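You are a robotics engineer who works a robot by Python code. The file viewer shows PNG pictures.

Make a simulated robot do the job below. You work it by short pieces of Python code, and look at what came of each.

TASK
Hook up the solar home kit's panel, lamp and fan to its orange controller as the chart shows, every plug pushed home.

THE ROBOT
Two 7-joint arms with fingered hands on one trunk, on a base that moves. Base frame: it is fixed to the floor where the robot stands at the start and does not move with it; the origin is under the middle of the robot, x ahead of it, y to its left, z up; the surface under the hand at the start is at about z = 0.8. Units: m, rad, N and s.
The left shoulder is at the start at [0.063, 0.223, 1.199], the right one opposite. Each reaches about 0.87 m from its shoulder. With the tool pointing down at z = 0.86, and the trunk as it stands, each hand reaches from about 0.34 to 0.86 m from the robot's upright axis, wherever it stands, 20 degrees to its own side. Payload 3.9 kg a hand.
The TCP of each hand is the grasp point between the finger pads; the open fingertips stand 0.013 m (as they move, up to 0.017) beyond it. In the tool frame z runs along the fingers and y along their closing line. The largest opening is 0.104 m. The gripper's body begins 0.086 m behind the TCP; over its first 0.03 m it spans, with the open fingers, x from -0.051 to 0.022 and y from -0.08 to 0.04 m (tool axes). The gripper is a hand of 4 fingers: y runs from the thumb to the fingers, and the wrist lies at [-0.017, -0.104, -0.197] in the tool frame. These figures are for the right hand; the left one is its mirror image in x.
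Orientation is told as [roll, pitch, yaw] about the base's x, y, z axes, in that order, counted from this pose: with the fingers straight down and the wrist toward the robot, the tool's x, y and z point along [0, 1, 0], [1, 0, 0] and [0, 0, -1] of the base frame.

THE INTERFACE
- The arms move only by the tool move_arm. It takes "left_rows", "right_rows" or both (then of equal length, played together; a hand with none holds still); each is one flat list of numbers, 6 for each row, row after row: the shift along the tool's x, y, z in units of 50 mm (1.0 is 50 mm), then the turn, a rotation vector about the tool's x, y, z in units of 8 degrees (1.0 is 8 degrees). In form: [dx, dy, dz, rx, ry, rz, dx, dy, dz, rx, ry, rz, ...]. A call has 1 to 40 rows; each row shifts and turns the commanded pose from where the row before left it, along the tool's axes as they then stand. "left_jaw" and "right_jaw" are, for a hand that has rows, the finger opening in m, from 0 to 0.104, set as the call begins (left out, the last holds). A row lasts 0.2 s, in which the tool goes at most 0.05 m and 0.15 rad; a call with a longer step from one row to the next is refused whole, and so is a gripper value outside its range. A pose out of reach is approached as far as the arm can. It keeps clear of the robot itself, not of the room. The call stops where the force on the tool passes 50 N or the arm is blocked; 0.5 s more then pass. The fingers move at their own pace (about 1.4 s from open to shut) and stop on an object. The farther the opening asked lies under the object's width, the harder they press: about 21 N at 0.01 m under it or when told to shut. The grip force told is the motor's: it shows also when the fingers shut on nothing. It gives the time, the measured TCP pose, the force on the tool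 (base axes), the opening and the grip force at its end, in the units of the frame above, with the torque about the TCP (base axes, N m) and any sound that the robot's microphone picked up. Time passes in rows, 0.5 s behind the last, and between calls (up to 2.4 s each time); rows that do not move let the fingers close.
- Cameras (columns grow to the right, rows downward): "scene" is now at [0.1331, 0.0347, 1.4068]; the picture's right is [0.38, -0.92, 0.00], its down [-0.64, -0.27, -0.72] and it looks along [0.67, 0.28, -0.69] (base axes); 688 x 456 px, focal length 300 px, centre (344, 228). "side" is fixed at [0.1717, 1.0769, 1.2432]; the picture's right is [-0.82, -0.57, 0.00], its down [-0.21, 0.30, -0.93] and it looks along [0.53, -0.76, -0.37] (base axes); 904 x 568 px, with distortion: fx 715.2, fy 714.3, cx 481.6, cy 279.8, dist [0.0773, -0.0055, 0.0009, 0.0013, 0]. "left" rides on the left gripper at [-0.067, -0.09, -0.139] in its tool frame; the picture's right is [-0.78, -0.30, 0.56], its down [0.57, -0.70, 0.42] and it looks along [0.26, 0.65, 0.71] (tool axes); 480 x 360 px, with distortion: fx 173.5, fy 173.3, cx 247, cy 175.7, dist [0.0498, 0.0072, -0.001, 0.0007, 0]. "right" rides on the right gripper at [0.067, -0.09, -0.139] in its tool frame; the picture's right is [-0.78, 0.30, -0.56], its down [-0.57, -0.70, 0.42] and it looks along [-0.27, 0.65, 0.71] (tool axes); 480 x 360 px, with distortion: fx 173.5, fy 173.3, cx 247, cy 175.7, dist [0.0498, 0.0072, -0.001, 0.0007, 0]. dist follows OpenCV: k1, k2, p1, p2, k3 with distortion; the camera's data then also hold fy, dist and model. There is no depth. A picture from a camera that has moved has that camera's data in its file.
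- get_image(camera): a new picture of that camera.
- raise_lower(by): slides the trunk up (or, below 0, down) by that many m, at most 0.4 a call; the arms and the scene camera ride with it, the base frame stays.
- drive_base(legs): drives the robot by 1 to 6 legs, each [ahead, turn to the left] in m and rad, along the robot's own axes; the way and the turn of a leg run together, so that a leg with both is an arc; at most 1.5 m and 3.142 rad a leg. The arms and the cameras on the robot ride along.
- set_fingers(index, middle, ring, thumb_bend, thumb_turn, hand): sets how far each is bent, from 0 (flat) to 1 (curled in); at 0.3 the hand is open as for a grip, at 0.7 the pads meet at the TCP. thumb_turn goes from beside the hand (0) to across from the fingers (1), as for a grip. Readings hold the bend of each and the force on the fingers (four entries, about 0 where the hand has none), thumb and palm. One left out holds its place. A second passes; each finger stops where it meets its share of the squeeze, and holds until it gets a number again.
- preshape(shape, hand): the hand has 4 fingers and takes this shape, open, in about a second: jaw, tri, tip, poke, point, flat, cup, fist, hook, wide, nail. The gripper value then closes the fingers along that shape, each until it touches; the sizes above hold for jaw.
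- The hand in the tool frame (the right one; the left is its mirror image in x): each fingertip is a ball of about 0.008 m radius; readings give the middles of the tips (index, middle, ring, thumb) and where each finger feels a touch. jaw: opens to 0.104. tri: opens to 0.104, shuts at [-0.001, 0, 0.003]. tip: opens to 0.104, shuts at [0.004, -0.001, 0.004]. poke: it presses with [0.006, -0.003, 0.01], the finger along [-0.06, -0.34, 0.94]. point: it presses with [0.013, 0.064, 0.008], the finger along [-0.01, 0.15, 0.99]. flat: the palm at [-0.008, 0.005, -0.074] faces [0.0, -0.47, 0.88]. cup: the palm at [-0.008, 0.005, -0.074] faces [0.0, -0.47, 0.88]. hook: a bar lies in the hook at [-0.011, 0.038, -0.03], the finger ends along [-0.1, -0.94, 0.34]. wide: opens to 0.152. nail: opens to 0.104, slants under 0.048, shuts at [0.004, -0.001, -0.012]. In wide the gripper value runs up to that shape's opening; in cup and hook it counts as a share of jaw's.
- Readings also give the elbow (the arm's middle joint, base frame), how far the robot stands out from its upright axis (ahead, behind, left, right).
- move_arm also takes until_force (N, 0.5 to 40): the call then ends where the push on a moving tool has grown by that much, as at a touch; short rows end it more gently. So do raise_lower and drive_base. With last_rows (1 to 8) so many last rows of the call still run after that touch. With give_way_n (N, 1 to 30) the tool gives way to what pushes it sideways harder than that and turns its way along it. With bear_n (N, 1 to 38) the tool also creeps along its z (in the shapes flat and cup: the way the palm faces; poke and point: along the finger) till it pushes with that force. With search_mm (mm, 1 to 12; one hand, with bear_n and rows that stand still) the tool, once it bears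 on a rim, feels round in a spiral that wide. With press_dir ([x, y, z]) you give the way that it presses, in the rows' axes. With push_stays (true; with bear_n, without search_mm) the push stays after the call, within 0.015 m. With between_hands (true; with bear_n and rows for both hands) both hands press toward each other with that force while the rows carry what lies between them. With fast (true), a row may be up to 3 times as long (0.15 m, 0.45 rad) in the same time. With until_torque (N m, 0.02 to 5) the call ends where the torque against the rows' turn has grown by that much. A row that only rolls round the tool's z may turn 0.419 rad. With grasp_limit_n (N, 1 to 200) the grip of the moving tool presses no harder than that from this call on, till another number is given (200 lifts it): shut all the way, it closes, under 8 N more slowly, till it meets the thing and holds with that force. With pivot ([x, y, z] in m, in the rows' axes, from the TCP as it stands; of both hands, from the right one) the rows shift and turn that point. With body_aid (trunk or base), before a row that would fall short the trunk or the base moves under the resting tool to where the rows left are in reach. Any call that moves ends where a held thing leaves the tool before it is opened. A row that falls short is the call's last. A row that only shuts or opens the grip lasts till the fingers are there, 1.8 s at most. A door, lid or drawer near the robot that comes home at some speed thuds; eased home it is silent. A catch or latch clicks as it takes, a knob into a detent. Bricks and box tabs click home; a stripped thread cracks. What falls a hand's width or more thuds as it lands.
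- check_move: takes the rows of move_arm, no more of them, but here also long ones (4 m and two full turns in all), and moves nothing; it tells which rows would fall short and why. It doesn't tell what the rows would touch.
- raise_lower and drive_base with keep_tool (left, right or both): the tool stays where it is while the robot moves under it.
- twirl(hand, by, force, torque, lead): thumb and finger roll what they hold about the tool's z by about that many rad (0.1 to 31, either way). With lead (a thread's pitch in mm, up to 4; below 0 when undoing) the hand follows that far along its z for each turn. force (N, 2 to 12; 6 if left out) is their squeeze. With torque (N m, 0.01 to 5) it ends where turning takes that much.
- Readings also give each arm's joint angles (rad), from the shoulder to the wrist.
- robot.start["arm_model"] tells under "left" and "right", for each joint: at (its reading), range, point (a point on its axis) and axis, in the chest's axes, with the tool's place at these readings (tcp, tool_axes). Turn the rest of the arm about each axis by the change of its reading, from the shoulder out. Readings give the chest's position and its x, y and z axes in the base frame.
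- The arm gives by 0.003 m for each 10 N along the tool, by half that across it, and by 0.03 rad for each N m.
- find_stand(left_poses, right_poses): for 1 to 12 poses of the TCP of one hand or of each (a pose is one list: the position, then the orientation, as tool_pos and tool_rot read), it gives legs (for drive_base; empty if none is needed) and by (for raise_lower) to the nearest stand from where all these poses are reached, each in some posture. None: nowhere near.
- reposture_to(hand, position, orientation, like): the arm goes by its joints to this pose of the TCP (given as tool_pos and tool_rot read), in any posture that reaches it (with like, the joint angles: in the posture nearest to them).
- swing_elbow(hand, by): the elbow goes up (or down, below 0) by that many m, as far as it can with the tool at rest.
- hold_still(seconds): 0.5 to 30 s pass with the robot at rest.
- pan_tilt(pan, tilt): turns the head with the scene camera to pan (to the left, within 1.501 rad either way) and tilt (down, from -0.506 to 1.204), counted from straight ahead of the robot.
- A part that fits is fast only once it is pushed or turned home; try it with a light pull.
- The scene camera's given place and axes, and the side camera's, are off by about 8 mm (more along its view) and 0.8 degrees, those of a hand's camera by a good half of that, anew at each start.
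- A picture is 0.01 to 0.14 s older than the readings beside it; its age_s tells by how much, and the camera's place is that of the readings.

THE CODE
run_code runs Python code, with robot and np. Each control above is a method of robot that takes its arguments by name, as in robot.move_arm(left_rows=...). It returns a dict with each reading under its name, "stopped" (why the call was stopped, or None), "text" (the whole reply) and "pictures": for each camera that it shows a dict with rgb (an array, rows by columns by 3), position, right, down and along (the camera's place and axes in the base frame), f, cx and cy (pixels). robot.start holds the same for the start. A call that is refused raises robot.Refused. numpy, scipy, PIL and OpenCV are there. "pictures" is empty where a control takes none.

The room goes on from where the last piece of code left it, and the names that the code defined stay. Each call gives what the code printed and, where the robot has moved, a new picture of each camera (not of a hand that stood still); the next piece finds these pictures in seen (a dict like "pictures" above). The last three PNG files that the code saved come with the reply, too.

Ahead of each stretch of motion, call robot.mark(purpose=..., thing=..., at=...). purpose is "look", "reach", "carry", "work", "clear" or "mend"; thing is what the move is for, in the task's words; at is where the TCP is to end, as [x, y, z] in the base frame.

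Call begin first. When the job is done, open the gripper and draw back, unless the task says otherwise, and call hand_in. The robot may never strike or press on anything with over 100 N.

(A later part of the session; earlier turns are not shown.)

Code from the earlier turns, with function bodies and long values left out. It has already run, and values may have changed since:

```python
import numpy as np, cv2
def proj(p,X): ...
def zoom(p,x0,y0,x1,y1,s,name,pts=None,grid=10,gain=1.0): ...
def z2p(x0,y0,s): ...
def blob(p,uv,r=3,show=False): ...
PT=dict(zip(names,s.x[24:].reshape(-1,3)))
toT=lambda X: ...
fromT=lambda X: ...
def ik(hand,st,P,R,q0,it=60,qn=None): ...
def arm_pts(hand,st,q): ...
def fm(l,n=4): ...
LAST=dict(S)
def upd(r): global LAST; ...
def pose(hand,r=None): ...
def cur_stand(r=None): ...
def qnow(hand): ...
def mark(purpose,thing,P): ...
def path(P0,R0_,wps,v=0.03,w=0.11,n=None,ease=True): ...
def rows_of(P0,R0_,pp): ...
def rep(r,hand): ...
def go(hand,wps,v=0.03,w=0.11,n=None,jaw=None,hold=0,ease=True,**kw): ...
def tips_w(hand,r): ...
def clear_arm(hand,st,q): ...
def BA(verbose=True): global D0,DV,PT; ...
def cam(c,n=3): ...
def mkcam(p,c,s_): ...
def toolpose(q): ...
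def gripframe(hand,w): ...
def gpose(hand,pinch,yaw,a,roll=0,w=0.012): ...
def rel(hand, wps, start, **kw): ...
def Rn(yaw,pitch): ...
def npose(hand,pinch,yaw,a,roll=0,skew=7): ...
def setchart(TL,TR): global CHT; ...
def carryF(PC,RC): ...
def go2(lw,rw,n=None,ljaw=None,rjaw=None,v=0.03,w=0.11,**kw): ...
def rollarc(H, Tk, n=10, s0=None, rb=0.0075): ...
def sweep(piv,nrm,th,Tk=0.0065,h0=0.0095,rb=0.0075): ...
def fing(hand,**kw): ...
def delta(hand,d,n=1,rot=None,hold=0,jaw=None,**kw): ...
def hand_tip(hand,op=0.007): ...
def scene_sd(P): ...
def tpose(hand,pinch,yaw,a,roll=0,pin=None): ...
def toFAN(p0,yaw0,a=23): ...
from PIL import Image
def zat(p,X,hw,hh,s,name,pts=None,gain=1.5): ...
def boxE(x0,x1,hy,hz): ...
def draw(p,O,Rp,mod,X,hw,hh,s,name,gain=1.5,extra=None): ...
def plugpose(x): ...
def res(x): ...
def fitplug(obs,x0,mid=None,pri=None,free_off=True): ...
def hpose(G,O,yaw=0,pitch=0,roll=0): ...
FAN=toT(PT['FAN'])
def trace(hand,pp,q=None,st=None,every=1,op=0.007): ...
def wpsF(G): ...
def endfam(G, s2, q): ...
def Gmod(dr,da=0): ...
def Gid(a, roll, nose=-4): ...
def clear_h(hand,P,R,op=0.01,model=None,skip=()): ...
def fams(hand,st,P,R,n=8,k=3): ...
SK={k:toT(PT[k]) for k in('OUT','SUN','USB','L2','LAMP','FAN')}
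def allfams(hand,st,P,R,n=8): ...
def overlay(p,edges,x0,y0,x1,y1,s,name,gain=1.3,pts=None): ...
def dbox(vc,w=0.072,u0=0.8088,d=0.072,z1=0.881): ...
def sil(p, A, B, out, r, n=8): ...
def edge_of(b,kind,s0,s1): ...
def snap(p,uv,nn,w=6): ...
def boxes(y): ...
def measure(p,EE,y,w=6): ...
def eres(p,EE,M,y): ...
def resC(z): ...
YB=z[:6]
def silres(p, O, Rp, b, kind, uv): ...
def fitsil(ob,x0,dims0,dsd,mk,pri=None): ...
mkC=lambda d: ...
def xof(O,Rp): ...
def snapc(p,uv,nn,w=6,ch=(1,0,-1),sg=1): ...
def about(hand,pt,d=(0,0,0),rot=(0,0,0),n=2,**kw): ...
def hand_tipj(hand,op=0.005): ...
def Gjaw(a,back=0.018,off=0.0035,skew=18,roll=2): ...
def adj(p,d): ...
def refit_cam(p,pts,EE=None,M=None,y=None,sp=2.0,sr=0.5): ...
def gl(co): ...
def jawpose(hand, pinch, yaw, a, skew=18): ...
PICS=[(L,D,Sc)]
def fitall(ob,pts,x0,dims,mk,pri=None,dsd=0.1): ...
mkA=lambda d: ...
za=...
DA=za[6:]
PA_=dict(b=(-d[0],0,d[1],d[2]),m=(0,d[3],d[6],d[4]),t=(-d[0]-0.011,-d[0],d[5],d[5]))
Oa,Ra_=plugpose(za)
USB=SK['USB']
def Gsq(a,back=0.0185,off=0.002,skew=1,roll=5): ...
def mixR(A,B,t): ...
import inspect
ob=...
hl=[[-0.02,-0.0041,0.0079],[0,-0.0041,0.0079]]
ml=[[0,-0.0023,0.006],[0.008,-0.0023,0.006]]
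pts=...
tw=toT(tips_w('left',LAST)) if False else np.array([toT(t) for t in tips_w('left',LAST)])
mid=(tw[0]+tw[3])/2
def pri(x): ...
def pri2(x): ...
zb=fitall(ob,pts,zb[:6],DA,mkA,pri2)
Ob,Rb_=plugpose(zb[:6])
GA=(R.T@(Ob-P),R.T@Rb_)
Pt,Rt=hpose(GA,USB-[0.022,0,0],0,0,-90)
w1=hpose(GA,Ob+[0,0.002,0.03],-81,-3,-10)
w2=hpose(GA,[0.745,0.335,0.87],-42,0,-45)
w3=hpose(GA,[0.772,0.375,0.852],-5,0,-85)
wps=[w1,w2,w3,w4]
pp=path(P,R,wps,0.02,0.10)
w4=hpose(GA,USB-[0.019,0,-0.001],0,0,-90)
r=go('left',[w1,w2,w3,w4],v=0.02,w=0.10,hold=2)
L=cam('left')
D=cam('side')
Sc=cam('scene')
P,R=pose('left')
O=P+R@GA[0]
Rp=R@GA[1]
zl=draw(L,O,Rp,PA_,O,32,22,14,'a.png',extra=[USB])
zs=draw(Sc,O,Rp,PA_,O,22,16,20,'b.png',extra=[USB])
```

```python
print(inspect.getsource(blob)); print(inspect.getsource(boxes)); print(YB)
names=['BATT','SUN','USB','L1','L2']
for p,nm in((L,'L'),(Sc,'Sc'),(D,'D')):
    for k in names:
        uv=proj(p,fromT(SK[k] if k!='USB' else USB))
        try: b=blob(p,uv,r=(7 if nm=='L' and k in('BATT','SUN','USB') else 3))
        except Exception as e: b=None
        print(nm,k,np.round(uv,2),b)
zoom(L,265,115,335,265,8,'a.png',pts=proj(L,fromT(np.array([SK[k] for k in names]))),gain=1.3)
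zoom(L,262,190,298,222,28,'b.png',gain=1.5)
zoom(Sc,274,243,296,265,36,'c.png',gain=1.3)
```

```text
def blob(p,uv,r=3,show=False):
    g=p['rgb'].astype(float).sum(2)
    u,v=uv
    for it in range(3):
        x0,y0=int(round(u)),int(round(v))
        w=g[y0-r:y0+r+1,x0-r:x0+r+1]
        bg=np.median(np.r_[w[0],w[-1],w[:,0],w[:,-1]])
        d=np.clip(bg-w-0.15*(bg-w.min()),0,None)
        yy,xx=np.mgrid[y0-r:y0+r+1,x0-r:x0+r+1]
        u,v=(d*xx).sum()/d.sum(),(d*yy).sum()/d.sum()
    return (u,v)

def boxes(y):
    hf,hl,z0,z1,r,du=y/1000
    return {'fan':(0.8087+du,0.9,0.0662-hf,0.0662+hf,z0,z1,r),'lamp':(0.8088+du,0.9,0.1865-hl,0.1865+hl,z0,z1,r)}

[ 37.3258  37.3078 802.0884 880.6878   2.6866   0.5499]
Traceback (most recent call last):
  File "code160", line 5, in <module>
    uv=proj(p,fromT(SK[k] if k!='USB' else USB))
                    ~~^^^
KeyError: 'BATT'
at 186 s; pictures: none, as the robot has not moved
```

```python
print(SK.keys(), PT.keys())
SOC={'OUT':np.array([0.8102,0.587,0.8458]),'BATT':np.array([0.8098,0.4567,0.8458]),'SUN':np.array([0.8096,0.4169,0.8458]),'USB':np.array(USB),'L1':np.array([0.8093,0.3366,0.8458]),'L2':np.array([0.8091,0.2967,0.8458]),'LAMP':np.array([0.8088,0.1865,0.8458]),'FAN':np.array(FAN)}
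print(SK,USB)
for p,nm in((L,'L'),(Sc,'Sc'),(D,'D')):
    for k in names:
        uv=proj(p,fromT(SOC[k]))
        try: b=np.round(blob(p,uv,r=(7 if nm=='L' and k in('BATT','SUN','USB') else 3)),2)
        except Exception as e: b=None
        print(nm,k,np.round(uv,2),b)
zoom(L,265,115,335,265,8,'a.png',pts=proj(L,fromT(np.array([SOC[k] for k in names]))),gain=1.3)
zoom(L,262,190,298,222,28,'b.png',gain=1.5)
_=zoom(Sc,274,243,296,265,36,'c.png',gain=1.3)
```

```text
dict_keys(['OUT', 'SUN', 'USB', 'L2', 'LAMP', 'FAN']) dict_keys(['OUT', 'BATT', 'SUN', 'USB', 'L1', 'L2', 'LAMP', 'chTL', 'chTR', 'chBL', 'chBR', 'chFoot', 'cBATT', 'cP1', 'cP2', 'cP3', 'cP4', 'cO4', 'cY', 'Y1tip', 'Y2tip', 'Y1back', 'Y2back', 'WAback', 'WCback', 'ctlTFL', 'ctlTFR', 'ctlTBR', 'ctlBFR', 'ctlBFL', 'pvBR', 'pbTFR', 'pbBFR', 'lampTFL', 'lampTFR', 'lampBFL', 'lampBFR', 'fanTFL', 'fanBFL', 'FAN'])
{'OUT': array([0.8102, 0.587 , 0.8457]), 'SUN': array([0.8096, 0.4169, 0.8457]), 'USB': array([0.8092, 0.3768, 0.8458]), 'L2': array([0.8091, 0.2967, 0.8458]), 'LAMP': array([0.8088, 0.1865, 0.8457]), 'FAN': array([0.8087, 0.0662, 0.8458])} [0.8092 0.3768 0.8458]
L BATT [305.32 136.77] [304.28 135.99]
L SUN [295.68 175.48] [294.3  174.54]
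L USB [289.23 201.31] [286.98 201.23]
L L1 [285.03 219.81] [284.22 219.12]
L L2 [281.75 233.66] [281.   233.02]
Sc BATT [265.07 241.33] [265.04 241.28]
Sc SUN [276.48 245.09] [276.64 245.15]
Sc USB [288.22 249.01] [288.66 250.02]
Sc L1 [300.35 252.92] [300.1  253.13]
Sc L2 [312.64 256.97] [312.6 257. ]
D BATT [321.53 424.34] [321.57 424.4 ]
D SUN [341.56 403.69] [341.66 403.91]
D USB [359.96 384.93] [361.27 382.96]
D L1 [376.42 367.68] [376.39 367.79]
D L2 [391.53 352.11] [393.43 355.32]
at 186 s; pictures: a.png, b.png, c.png
```

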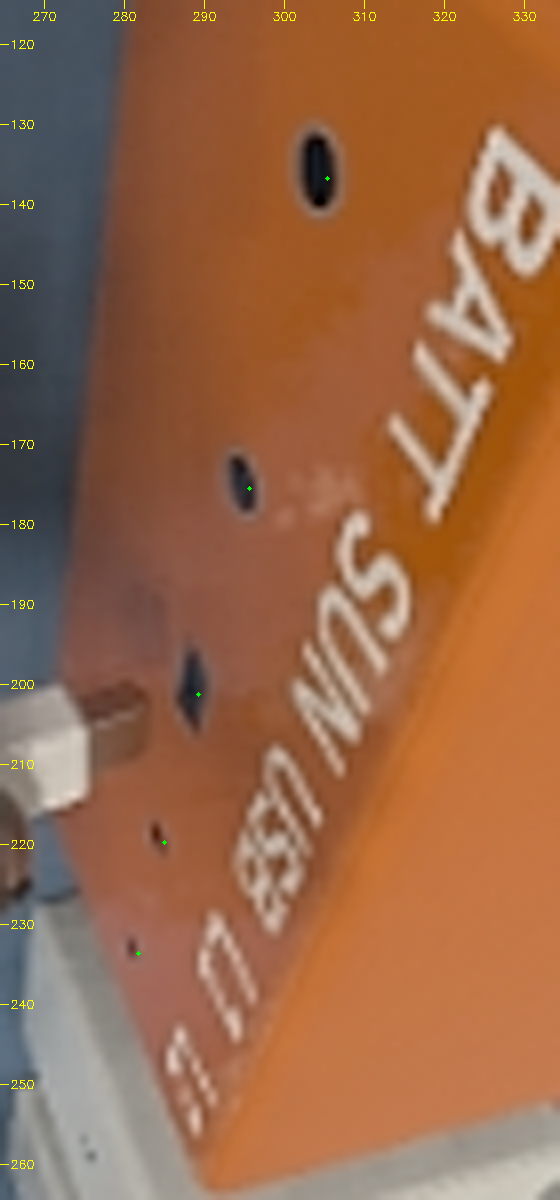

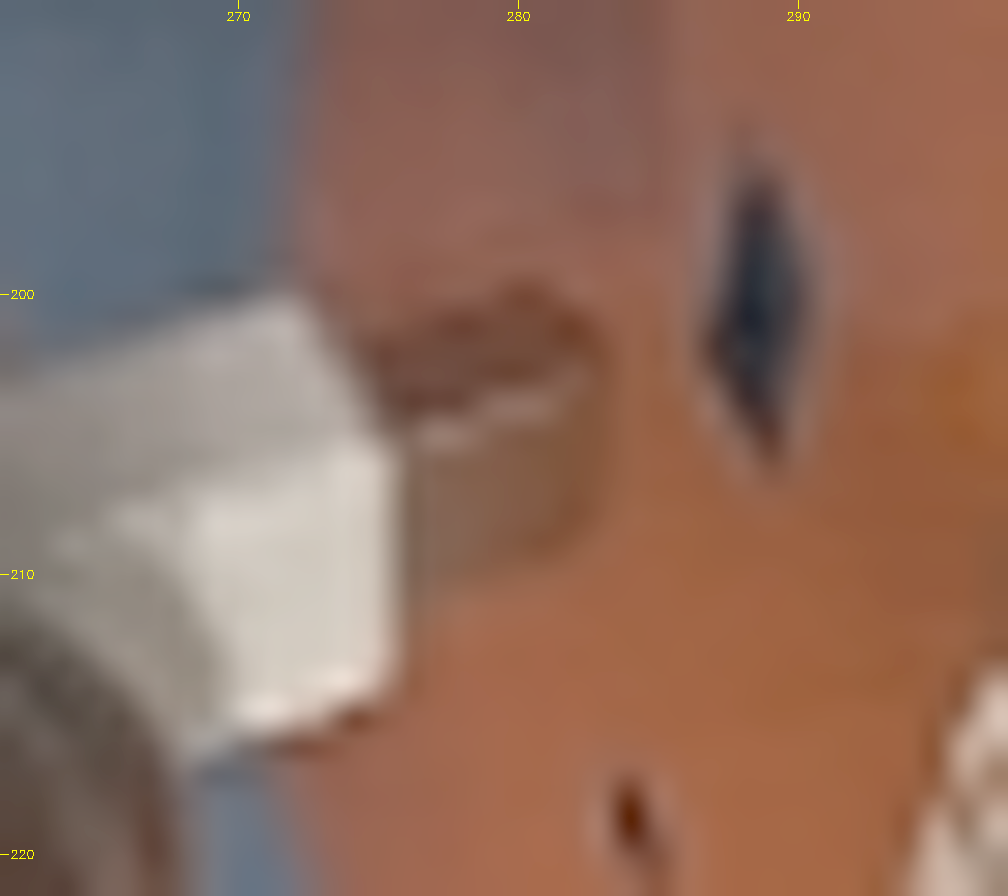

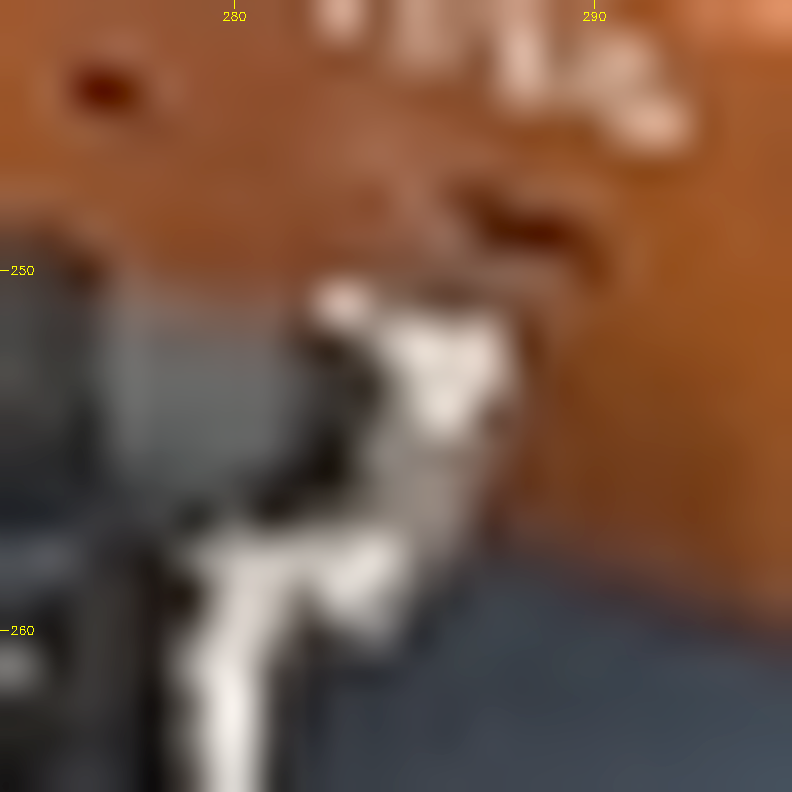

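```python
zl=z2p(262,190,28); zs=z2p(274,243,36); zd=z2p(344,364,14)
L2_=refit_cam(L,[(SOC['BATT'],(304.28,135.99),0.3),(SOC['SUN'],(294.75,174.75),0.3),(USB,(288.54,200.93),0.2),(SOC['L1'],(284.1,218.9),0.3),(SOC['L2'],(281.0,233.02),0.3)])
S2_=refit_cam(Sc,[(SOC['BATT'],(265.04,241.28),0.3),(SOC['SUN'],(276.5,245.1),0.3),(USB,(288.08,248.9),0.3),(SOC['L1'],(300.1,253.13),0.3),(SOC['L2'],(312.6,257.),0.3)],sp=0.7,sr=0.1)
D2_=refit_cam(D,[(SOC['BATT'],(321.57,424.4),0.3),(SOC['SUN'],(341.66,403.91),0.3),(SOC['L1'],(376.39,367.79),0.3)],sp=0.3,sr=0.03)
ob=[(L2_,'b','*++',zl(*u),1) for u in[(60,352),(160,325),(260,297)]]+[(L2_,'b','+*+',zl(*u),0.7) for u in[(335,350),(365,400)]]+[(L2_,'b','+-*',zl(*u),1) for u in[(402,520),(400,640)]]+[(L2_,'b','*--',zl(*u),1) for u in[(260,738),(350,708)]]
ob+=[(L2_,'m','*++',zl(*u),0.7) for u in[(400,328),(500,295)]]+[(L2_,'m','*--',zl(*u),0.7) for u in[(440,600),(530,570)]]
ob+=[(S2_,'b','+-*',zs(*u),0.7) for u in[(345,285),(470,315)]]+[(S2_,'b','*+-',zs(*u),0.5) for u in[(485,500),(440,590)]]+[(S2_,'b','-+*',zs(370,650),0.5),(S2_,'b','*-+',zs(318,300),0.4)]
ob+=[(D2_,'b','*--',zd(495,205),0.7),(D2_,'b','+-*',zd(450,226),0.7)]
pts=[(L2_,ml,zl(440,432),0.7),(L2_,ml,zl(530,403),0.7),(S2_,[-0.032,0,0],zs(240,600),0.5)]
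x0=xof(O,Rp)
def pri3(x): return [(x[3]-x0[3])/4*0.3,(x[4]-x0[4])/3*0.3,(x[5]-x0[5])/3*0.3]
zc=fitall(ob,pts,x0,DA,mkA,pri3); Oc,Rc_=plugpose(zc[:6]); print('tip-USB',(Oc+Rc_@[0.0098,0,0]-USB)*1000)
sl=[USB+[0,a*0.0068,b*0.003] for a in(-1,1) for b in(-1,1)]
draw(L2_,Oc,Rc_,PA_,O+[0.003,0,0],24,18,20,'a.png',extra=sl); draw(S2_,Oc,Rc_,PA_,O,14,12,32,'b.png',extra=sl); _=draw(D2_,Oc,Rc_,PA_,O,32,22,14,'c.png',extra=sl)
```

```text
cam adj [ 0.55 -0.27  0.03 -0.19 -0.06  0.02] rms 0.46
cam adj [ 0.03 -0.04  0.01 -0.01 -0.01 -0.  ] rms 0.27
cam adj [ 0.02 -0.01  0.04 -0.   -0.    0.  ] rms 0.16
[793.2 375.9 848.1   3.3  -2.1 -90.3  25.8   4.5   8.3   9.8   6.    3.2   2.3] 
sd [0.3 0.8 0.5 1.6 1.4 1.3] 
res [ 0.2 -0.  -0.2 -0.3 -0.1  0.1  0.1 -0.1 -0.   0.   0.  -0.  -0.   0.3  0.4  0.1  0.3  0.2  0.2  0.1 -0.1  0.   0.1  0.  -0.   0.   0.   0.  -0.1 -0.1  0.1
  0.5  0.2 -0.2 -0. ]
tip-USB [-6.2938 -0.3222  1.9334]
a.png z2p (250, 187, 20)
b.png z2p (270, 241, 32)
c.png z2p (344, 364, 14)
at 186 s; pictures: a.png, b.png, c.png
```

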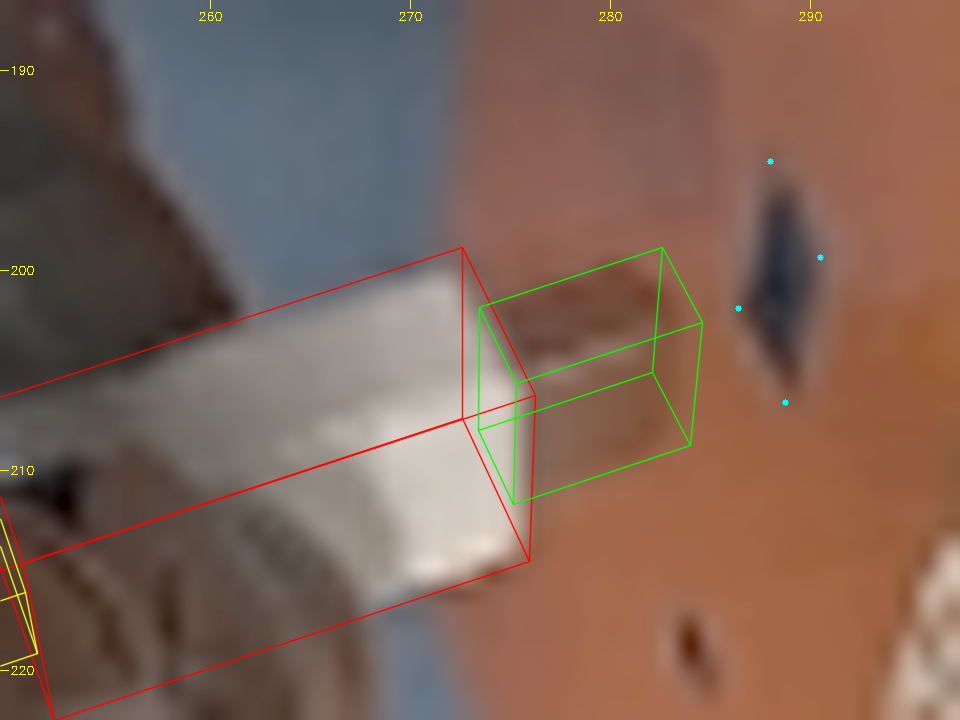

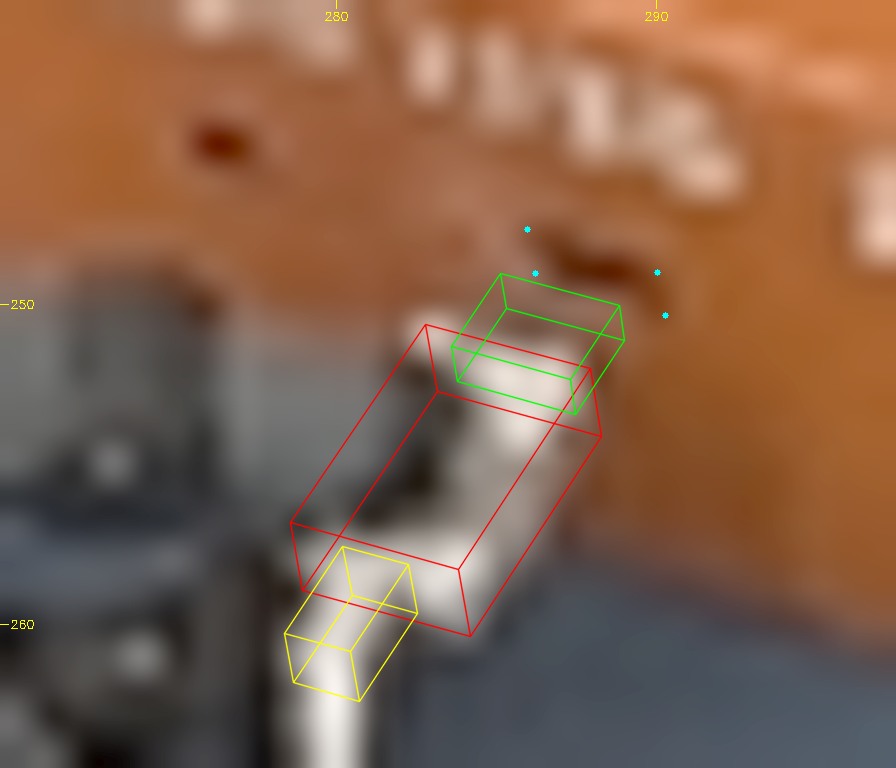

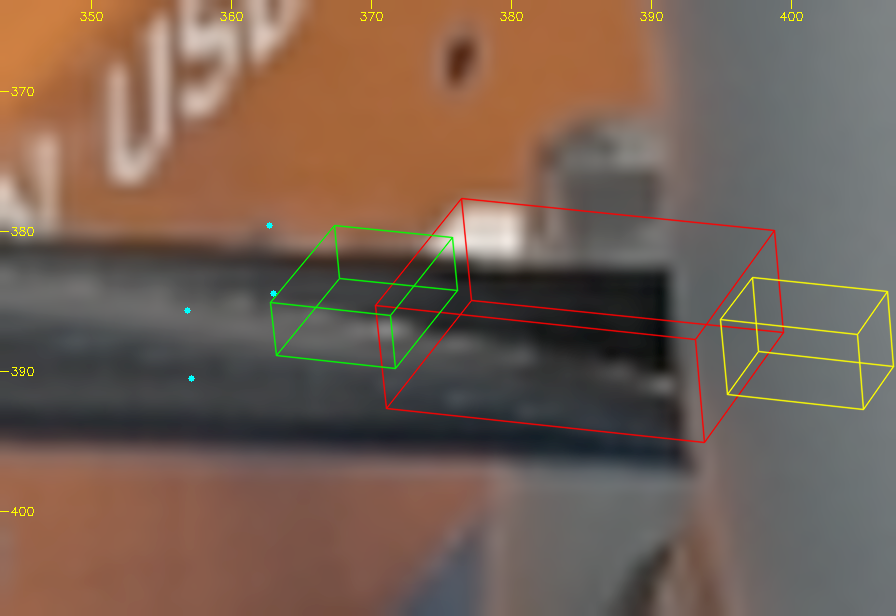

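```python
P,R=pose('left'); GA=(R.T@(Oc-P),R.T@Rc_)
tip=Oc+Rc_@[0.0098,0,0]
mark('carry','white lead\'s USB plug',P+[0.0048,0,-0.0017])
r=about('left',tip,d=[0.0048,0.0003,-0.0017],rot=[0,-0.5,-2.5],n=2,hold=1)
L=cam('left');D=cam('side');Sc=cam('scene'); PICS.append((L,D,Sc))
P,R=pose('left'); O=P+R@GA[0]; Rp=R@GA[1]; print(xof(O,Rp),r['left_fingertips'])
zoom(L,262,190,298,222,28,'a.png',gain=1.5); zoom(Sc,274,243,296,265,36,'b.png',gain=1.3); zd=draw(D,O,Rp,PA_,O,32,22,14,'c.png',extra=sl)
for p,nm in((L,'L'),(Sc,'Sc'),(D,'D')):
    for k in ['BATT','SUN','L1','L2']:
        uv=proj(p,fromT(SOC[k])); print(nm,k,np.round(uv,2),np.round(blob(p,uv,r=(7 if nm=='L' and k in('BATT',) else 5 if nm=='L' and k=='SUN' else 3)),2))
```

```text
t 186.6 stopped None left P [0.7697 0.3797 0.8453] F [ 0.5 -0.5  0. ] M [-0.02  0.02  0.02] open 0.0043 grip 17.3 q [0.429, 0.754, -0.168, 0.709, 1.784, -1.285, 1.44] elbow [0.401 0.38  1.129] ff [17.5, 0.1, 0.1, 0.1, 17.4, 0.0]
   ['left_touch: [[-0.0064, 0.0037, 0.0042], -, -, [-0.0065, -0.0046, 0.0021]]', "left joints allow a turn about the tool's z of: [1.571, 0.0]"]
[797.7328 377.8426 846.0793   0.6226  -1.6811 -90.3111] [[-0.0075, 0.0094, 0.0036], [0.0111, -0.0026, -0.0572], [0.0295, -0.0056, -0.0634], [-0.0059, -0.0112, 0.0024]]
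c.png z2p (337, 364, 14)
L BATT [296.06 141.15] [294.82 140.62]
L SUN [290.33 178.8 ] [288.77 177.91]
L L1 [284.17 221.64] [283.25 221.2 ]
L L2 [282.28 234.94] [281.57 234.3 ]
Sc BATT [265.1  241.33] [265.09 241.3 ]
Sc SUN [276.51 245.08] [275.76 247.74]
Sc L1 [300.37 252.91] [299.91 253.35]
Sc L2 [312.66 256.96] [312.62 257.  ]
D BATT [321.53 424.34] [321.69 423.8 ]
D SUN [341.56 403.69] [341.63 404.03]
D L1 [376.42 367.68] [373.02 368.12]
D L2 [391.53 352.11] [387.99 347.18]
at 187 s; pictures: scene, left, side, a.png, b.png, c.png
```

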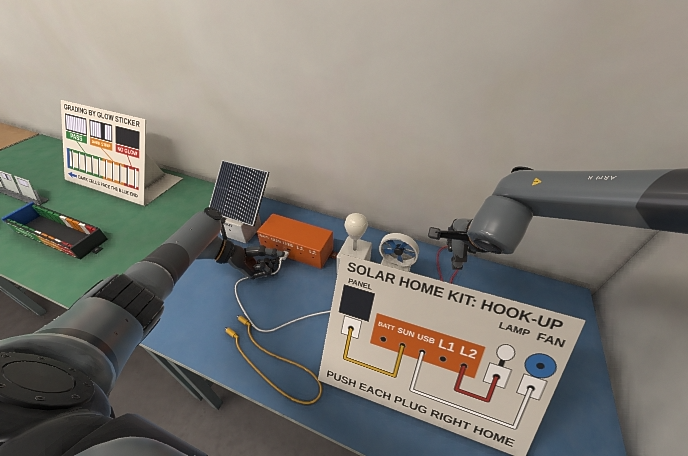

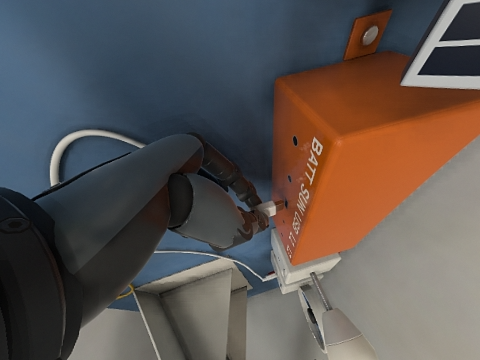

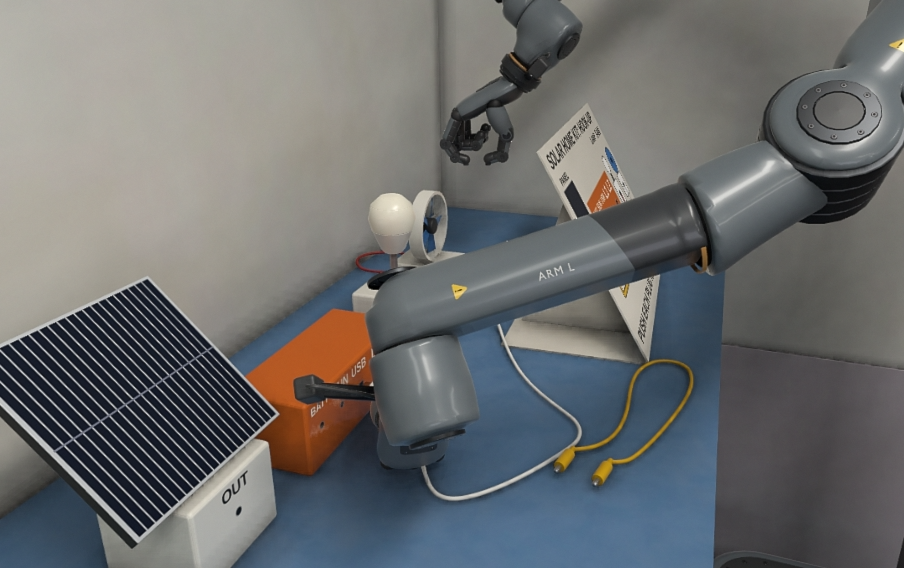

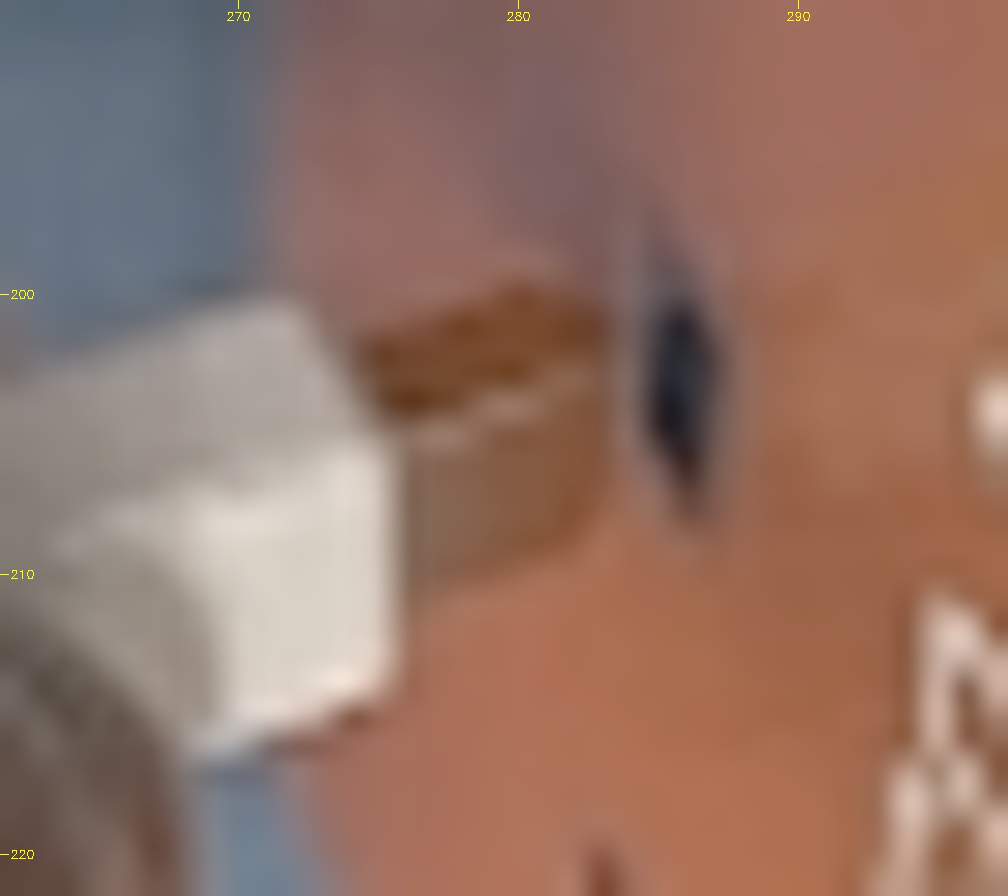

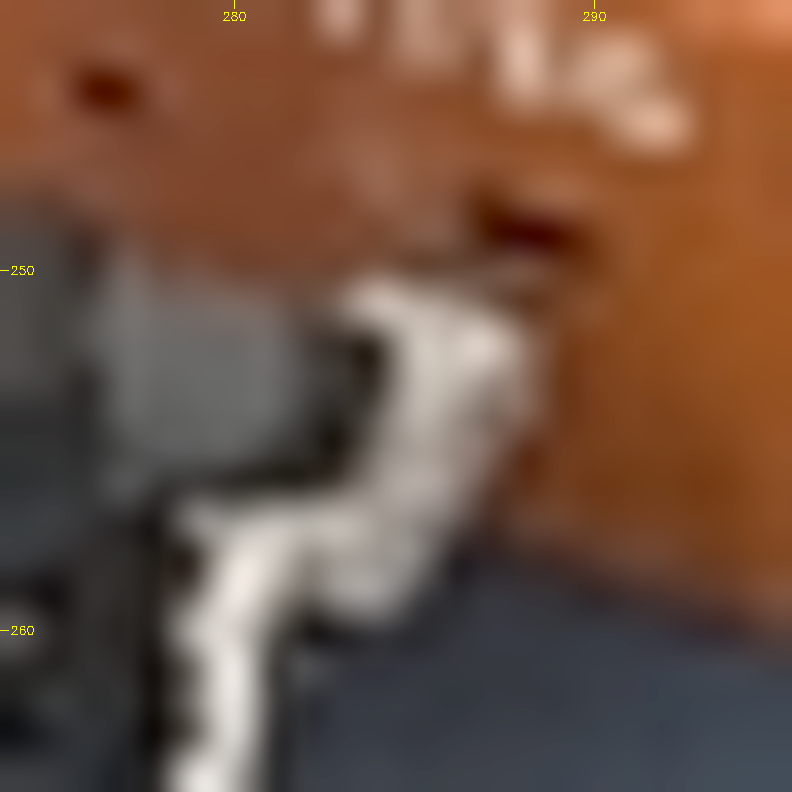

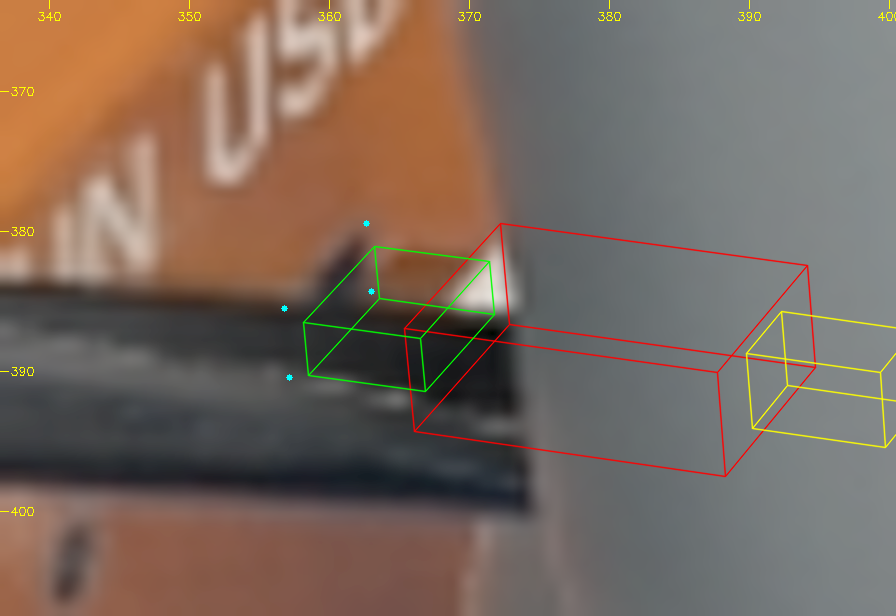

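```python
zl=z2p(262,190,28); zs=z2p(274,243,36); zd=z2p(337,364,14)
L2_=refit_cam(L,[(SOC['BATT'],(294.82,140.62),0.3),(SOC['SUN'],(289.3,178.2),0.4),(USB,zl(680,382),0.2),(SOC['L1'],(283.2,221.0),0.3),(SOC['L2'],(281.57,234.3),0.3)])
S2_=refit_cam(Sc,[(SOC['BATT'],(265.09,241.3),0.3),(SOC['SUN'],(276.5,245.1),0.3),(USB,(288.1,248.9),0.3),(SOC['L2'],(312.62,257.),0.3)],sp=0.7,sr=0.1)
ob=[(L2_,'b','*++',zl(*u),1) for u in[(60,352),(160,325),(260,297)]]+[(L2_,'b','+*+',zl(*u),0.7) for u in[(335,350),(365,400)]]+[(L2_,'b','+-*',zl(*u),1) for u in[(402,520),(400,640)]]+[(L2_,'b','*--',zl(*u),1) for u in[(260,738),(350,708)]]
ob+=[(L2_,'m','*++',zl(*u),0.7) for u in[(400,328),(500,293)]]+[(L2_,'m','*--',zl(*u),0.7) for u in[(440,600),(530,568)]]
ob+=[(S2_,'b','+-*',zs(*u),0.7) for u in[(380,278),(490,305)]]+[(S2_,'b','*+-',zs(*u),0.5) for u in[(505,450),(440,560)]]+[(S2_,'b','-+*',zs(365,622),0.5),(S2_,'b','*-+',zs(345,295),0.4)]
ob+=[(D,'b','*--',zd(500,243),0.5),(D,'b','+-*',zd(467,275),0.7),(D,'m','*--',zd(415,252),0.7)]
pts=[(L2_,ml,zl(440,432),0.7),(L2_,ml,zl(530,403),0.7),(S2_,[-0.032,0,0],zs(240,575),0.5)]
x0=xof(O,Rp)
def pri3(x): return [(x[3]-x0[3])/2*0.3,(x[4]-x0[4])/2*0.3,(x[5]-x0[5])/2*0.3]
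zc=fitall(ob,pts,x0,DA,mkA,pri3); Oc,Rc_=plugpose(zc[:6]); print('tip-USB',(Oc+Rc_@[0.0098,0,0]-USB)*1000)
P,R=pose('left')
print(robot.check_move(left_rows=rows_of(P,R,[(P+[0.005*i,0,0],R) for i in range(1,7)]))['text'])
print([ (j['range']) for j in robot.start['arm_model']['left']['joints']] if 'joints' in robot.start['arm_model']['left'] else robot.start['arm_model']['left'].keys())
draw(L2_,Oc,Rc_,PA_,O+[0.003,0,0],24,18,20,'a.png',extra=sl); _=draw(D,Oc,Rc_,PA_,USB,16,12,28,'c.png',extra=sl)
```

```text
cam adj [ 0.3   0.15  0.68 -0.09 -0.06  0.03] rms 0.28
cam adj [ 0.01 -0.02 -0.   -0.01 -0.   -0.  ] rms 0.14
[796.7 377.7 846.5   1.4  -2.  -89.8  25.8   4.5   8.3   9.8   6.    3.2   2.3] 
sd [0.3 0.8 0.4 1.3 1.2 1.2] 
res [ 0.2  0.  -0.2 -0.2 -0.1  0.1  0.   0.   0.1 -0.1 -0.   0.1  0.1  0.1  0.2  0.1  0.3  0.2 -0.1 -0.7  0.1 -0.2  0.   0.  -0.   0.  -0.   0.  -0.  -0.   0.
  0.1  0.4  0.1 -0.1  0.1]
tip-USB [-2.7512  1.097   0.4446]
left hand would fall short: row 5, 6 (row 5: the arm is stretched; short by 0.004 m and 0.0 rad; the last pose is in reach with the trunk moved by -0.15 m; with body_aid the robot looks for a place from which the rows are in reach)
left fingertips at the last pose, as now bent (base frame): [[0.664, 0.596, 0.836], [0.608, 0.625, 0.85], [0.59, 0.616, 0.853], [0.663, 0.597, 0.856]]
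dict_keys(['at', 'range', 'point', 'axis', 'slides', 'tcp', 'tool_axes'])
a.png z2p (253, 187, 20)
c.png z2p (343, 372, 28)
at 187 s; pictures: scene, side, a.png, c.png
```

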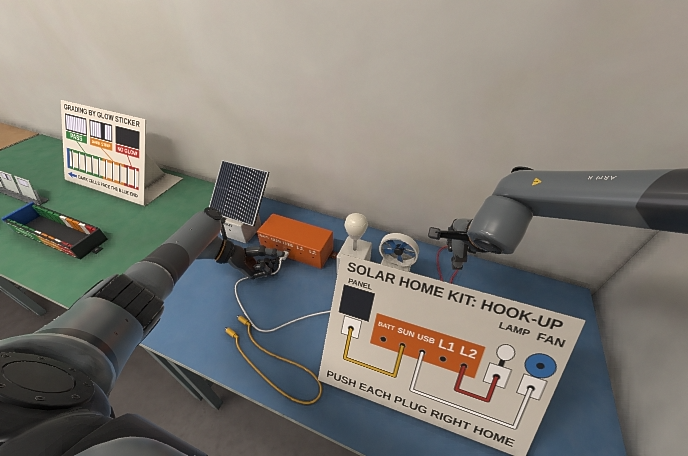

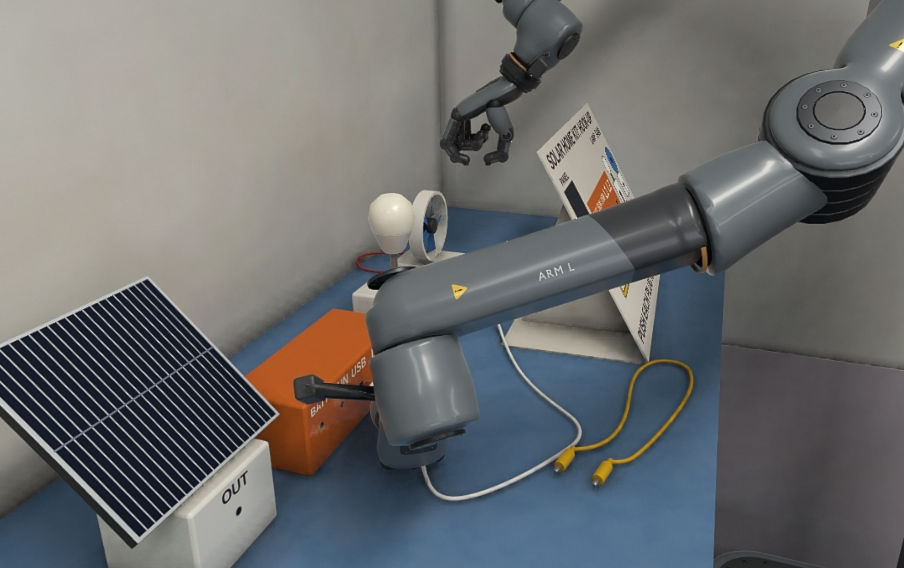

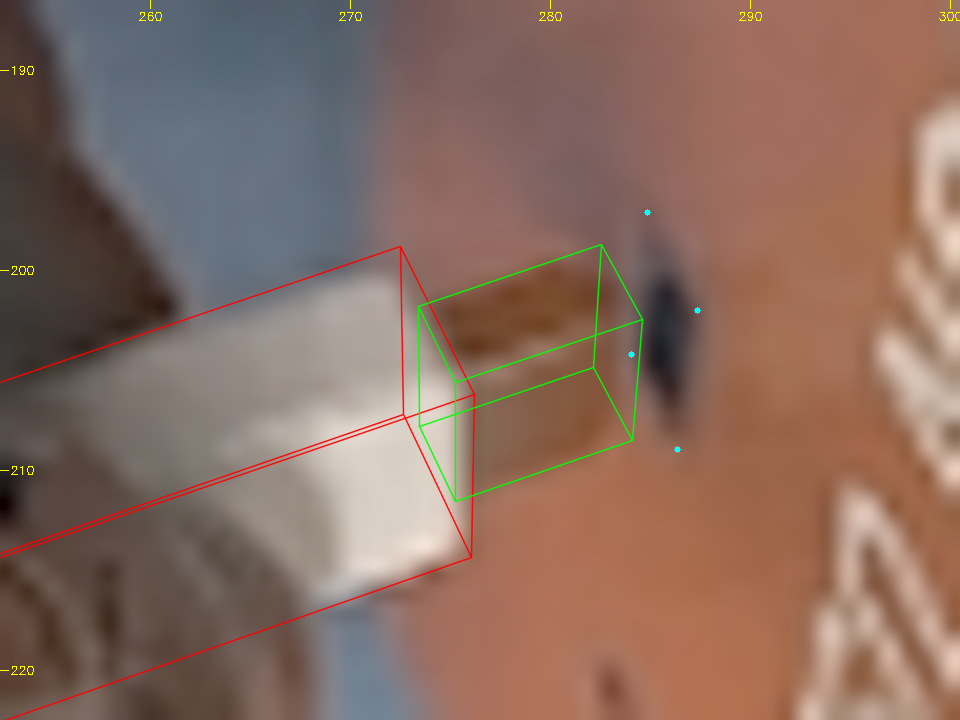

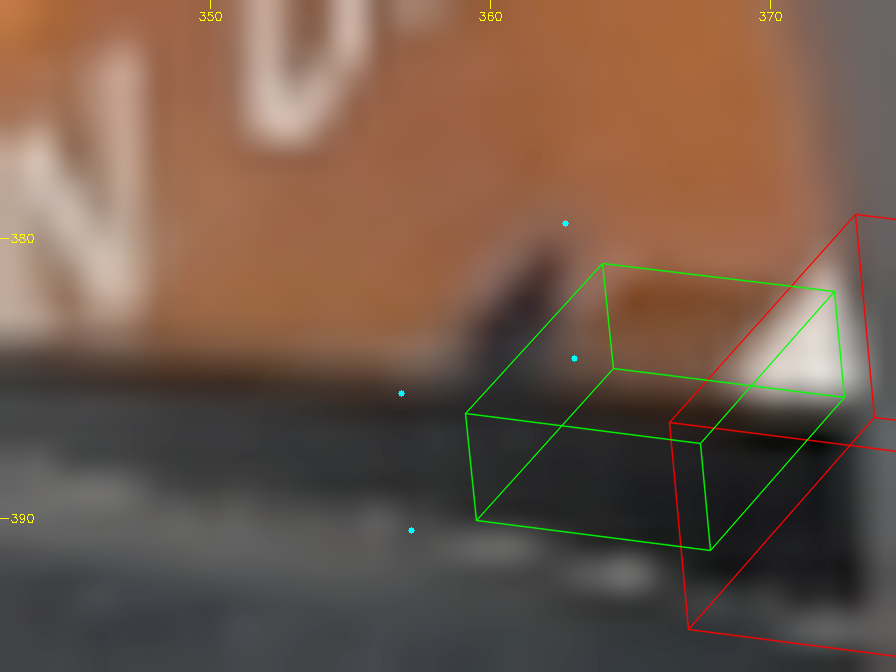

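```python
st=cur_stand(); print(st[0]); PR,RR=pose('right'); P,R=pose('left')
for d in([0,0,0],[0,0,-0.03],[0,0,-0.04],[0.03,0,0],[0.05,0,0]):
    s2=(st[0]+d,st[1]); qr,ok=ik('right',s2,PR,RR,qnow('right')); ql,ok2=ik('left',s2,P+[0.02,0,0],R,qnow('left'))
    print(d,ok,np.round(qr,2),clear_arm('right',s2,qr),np.round(arm_pts('right',s2,qr)[3],3),'| L',ok2,np.round(ql,2),clear_arm('left',s2,ql))
print(robot.start['arm_model']['left']['range'])
```

```text
[ 0.1865 -0.0263  1.3054]
[0, 0, 0] True [ 1.75  0.68 -1.99  1.4  -1.87  0.65 -1.89] (0.0564, 'hous/chart') [ 0.553 -0.31   1.389] | L False [ 0.65  0.67 -0.07  0.36  1.63 -1.34  1.3 ] (0.106, 'hous/table')
[0, 0, -0.03] True [ 1.8   0.73 -1.98  1.43 -1.81  0.68 -1.94] (0.0566, 'hous/chart') [ 0.547 -0.318  1.375] | L True [ 0.45  0.78 -0.17  0.77  1.78 -1.29  1.52] (0.1046, 'hous/table')
[0, 0, -0.04] True [ 1.81  0.74 -1.97  1.44 -1.79  0.69 -1.96] (0.0566, 'hous/chart') [ 0.545 -0.32   1.37 ] | L True [ 0.42  0.8  -0.17  0.84  1.79 -1.29  1.56] (0.1046, 'hous/table')
[0.03, 0, 0] True [ 1.79  0.72 -2.01  1.53 -1.96  0.68 -1.75] (0.0561, 'hous/chart') [ 0.578 -0.316  1.402] | L True [ 0.36  0.77 -0.16  0.8   1.8  -1.26  1.47] (0.1046, 'hous/table')
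[0.05, 0, 0] True [ 1.82  0.73 -2.02  1.62 -2.01  0.7  -1.67] (0.056, 'hous/chart') [ 0.595 -0.318  1.41 ] | L True [ 0.25  0.8  -0.14  0.94  1.82 -1.24  1.51] (0.1046, 'hous/table')
[[-1.15192, 2.96706], [-0.40143, 2.56563], [-2.56563, 2.56563], [0.03491, 2.51327], [-2.86234, 2.86234], [-2.00713, 2.00713], [-3.00197, 3.00197]]
at 187 s; pictures: none, as the robot has not moved
```

```python
P,R=pose('left'); GA=(R.T@(Oc-P),R.T@Rc_)
mark('carry','white lead\'s USB plug',P)
r=upd(robot.raise_lower(by=-0.04,keep_tool='both')); rep(r,'left'); rep(r,'right')
L=cam('left');D=cam('side');Sc=cam('scene'); PICS.append((L,D,Sc))
P,R=pose('left'); O=P+R@GA[0]; Rp=R@GA[1]; print(xof(O,Rp),r['left_fingertips'],cur_stand()[0])
zoom(L,262,190,298,222,28,'a.png',gain=1.5); zs=zat(Sc,USB-[0.015,0,0],11,11,36,'b.png',gain=1.3); zd=draw(D,O,Rp,PA_,USB,16,12,28,'c.png',extra=sl)
for p,nm in((L,'L'),(Sc,'Sc')):
    for k in ['BATT','SUN','L1','L2']:
        uv=proj(p,fromT(SOC[k])); print(nm,k,np.round(uv,2),np.round(blob(p,uv,r=(7 if nm=='L' and k in('BATT',) else 4 if nm=='L' and k=='SUN' else 3 if nm=='L' else 2)),2))
```

```text
t 187.9 stopped None left P [0.7711 0.3804 0.8463] F [ 0.1 -1.4 -0.5] M [ 0.03  0.02 -0.01] open 0.0043 grip 17.3 q [0.321, 0.848, -0.173, 0.962, 1.84, -1.258, 1.592] elbow [0.369 0.402 1.096] ff [17.6, 0.0, 0.0, 0.1, 17.4, 0.0]
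   ['left_touch: [[-0.0068, 0.0044, 0.004], -, -, [-0.0056, -0.0052, 0.0029]]']
t 187.9 stopped None right P [ 0.8215 -0.0602  0.9907] F [-0.7  0.8 -0.7] M [ 0.01 -0.    0.03] open 0.0198 grip 0.0 q [1.808, 0.738, -1.967, 1.442, -1.796, 0.689, -1.957] elbow [ 0.546 -0.32   1.369] ff [0.1, 0.0, 0.1, 0.0, 0.0, 0.0]
   ['left_touch: [[-0.0068, 0.0044, 0.004], -, -, [-0.0056, -0.0052, 0.0029]]']
[798.0764 378.4172 847.4914   1.3604  -2.1968 -90.0423] [[-0.0075, 0.0094, 0.0036], [0.0111, -0.0026, -0.0572], [0.0295, -0.0056, -0.0634], [-0.0059, -0.0112, 0.0024]] [ 0.1871 -0.0271  1.2659]
b.png z2p (272, 232, 36)
c.png z2p (343, 372, 28)
L BATT [293.3  141.71] [293.33 141.  ]
L SUN [288.03 178.84] [287.7  178.32]
L L1 [282.34 221.15] [282.27 220.99]
L L2 [280.6 234.3] [280.52 234.67]
Sc BATT [262.77 232.19] [262.68 232.18]
Sc SUN [274.5  235.96] [274.54 236.01]
Sc L1 [299.08 243.81] [299.   243.94]
Sc L2 [311.75 247.87] [311.69 248.  ]
at 188 s; pictures: scene, left, side, a.png, b.png, c.png
```

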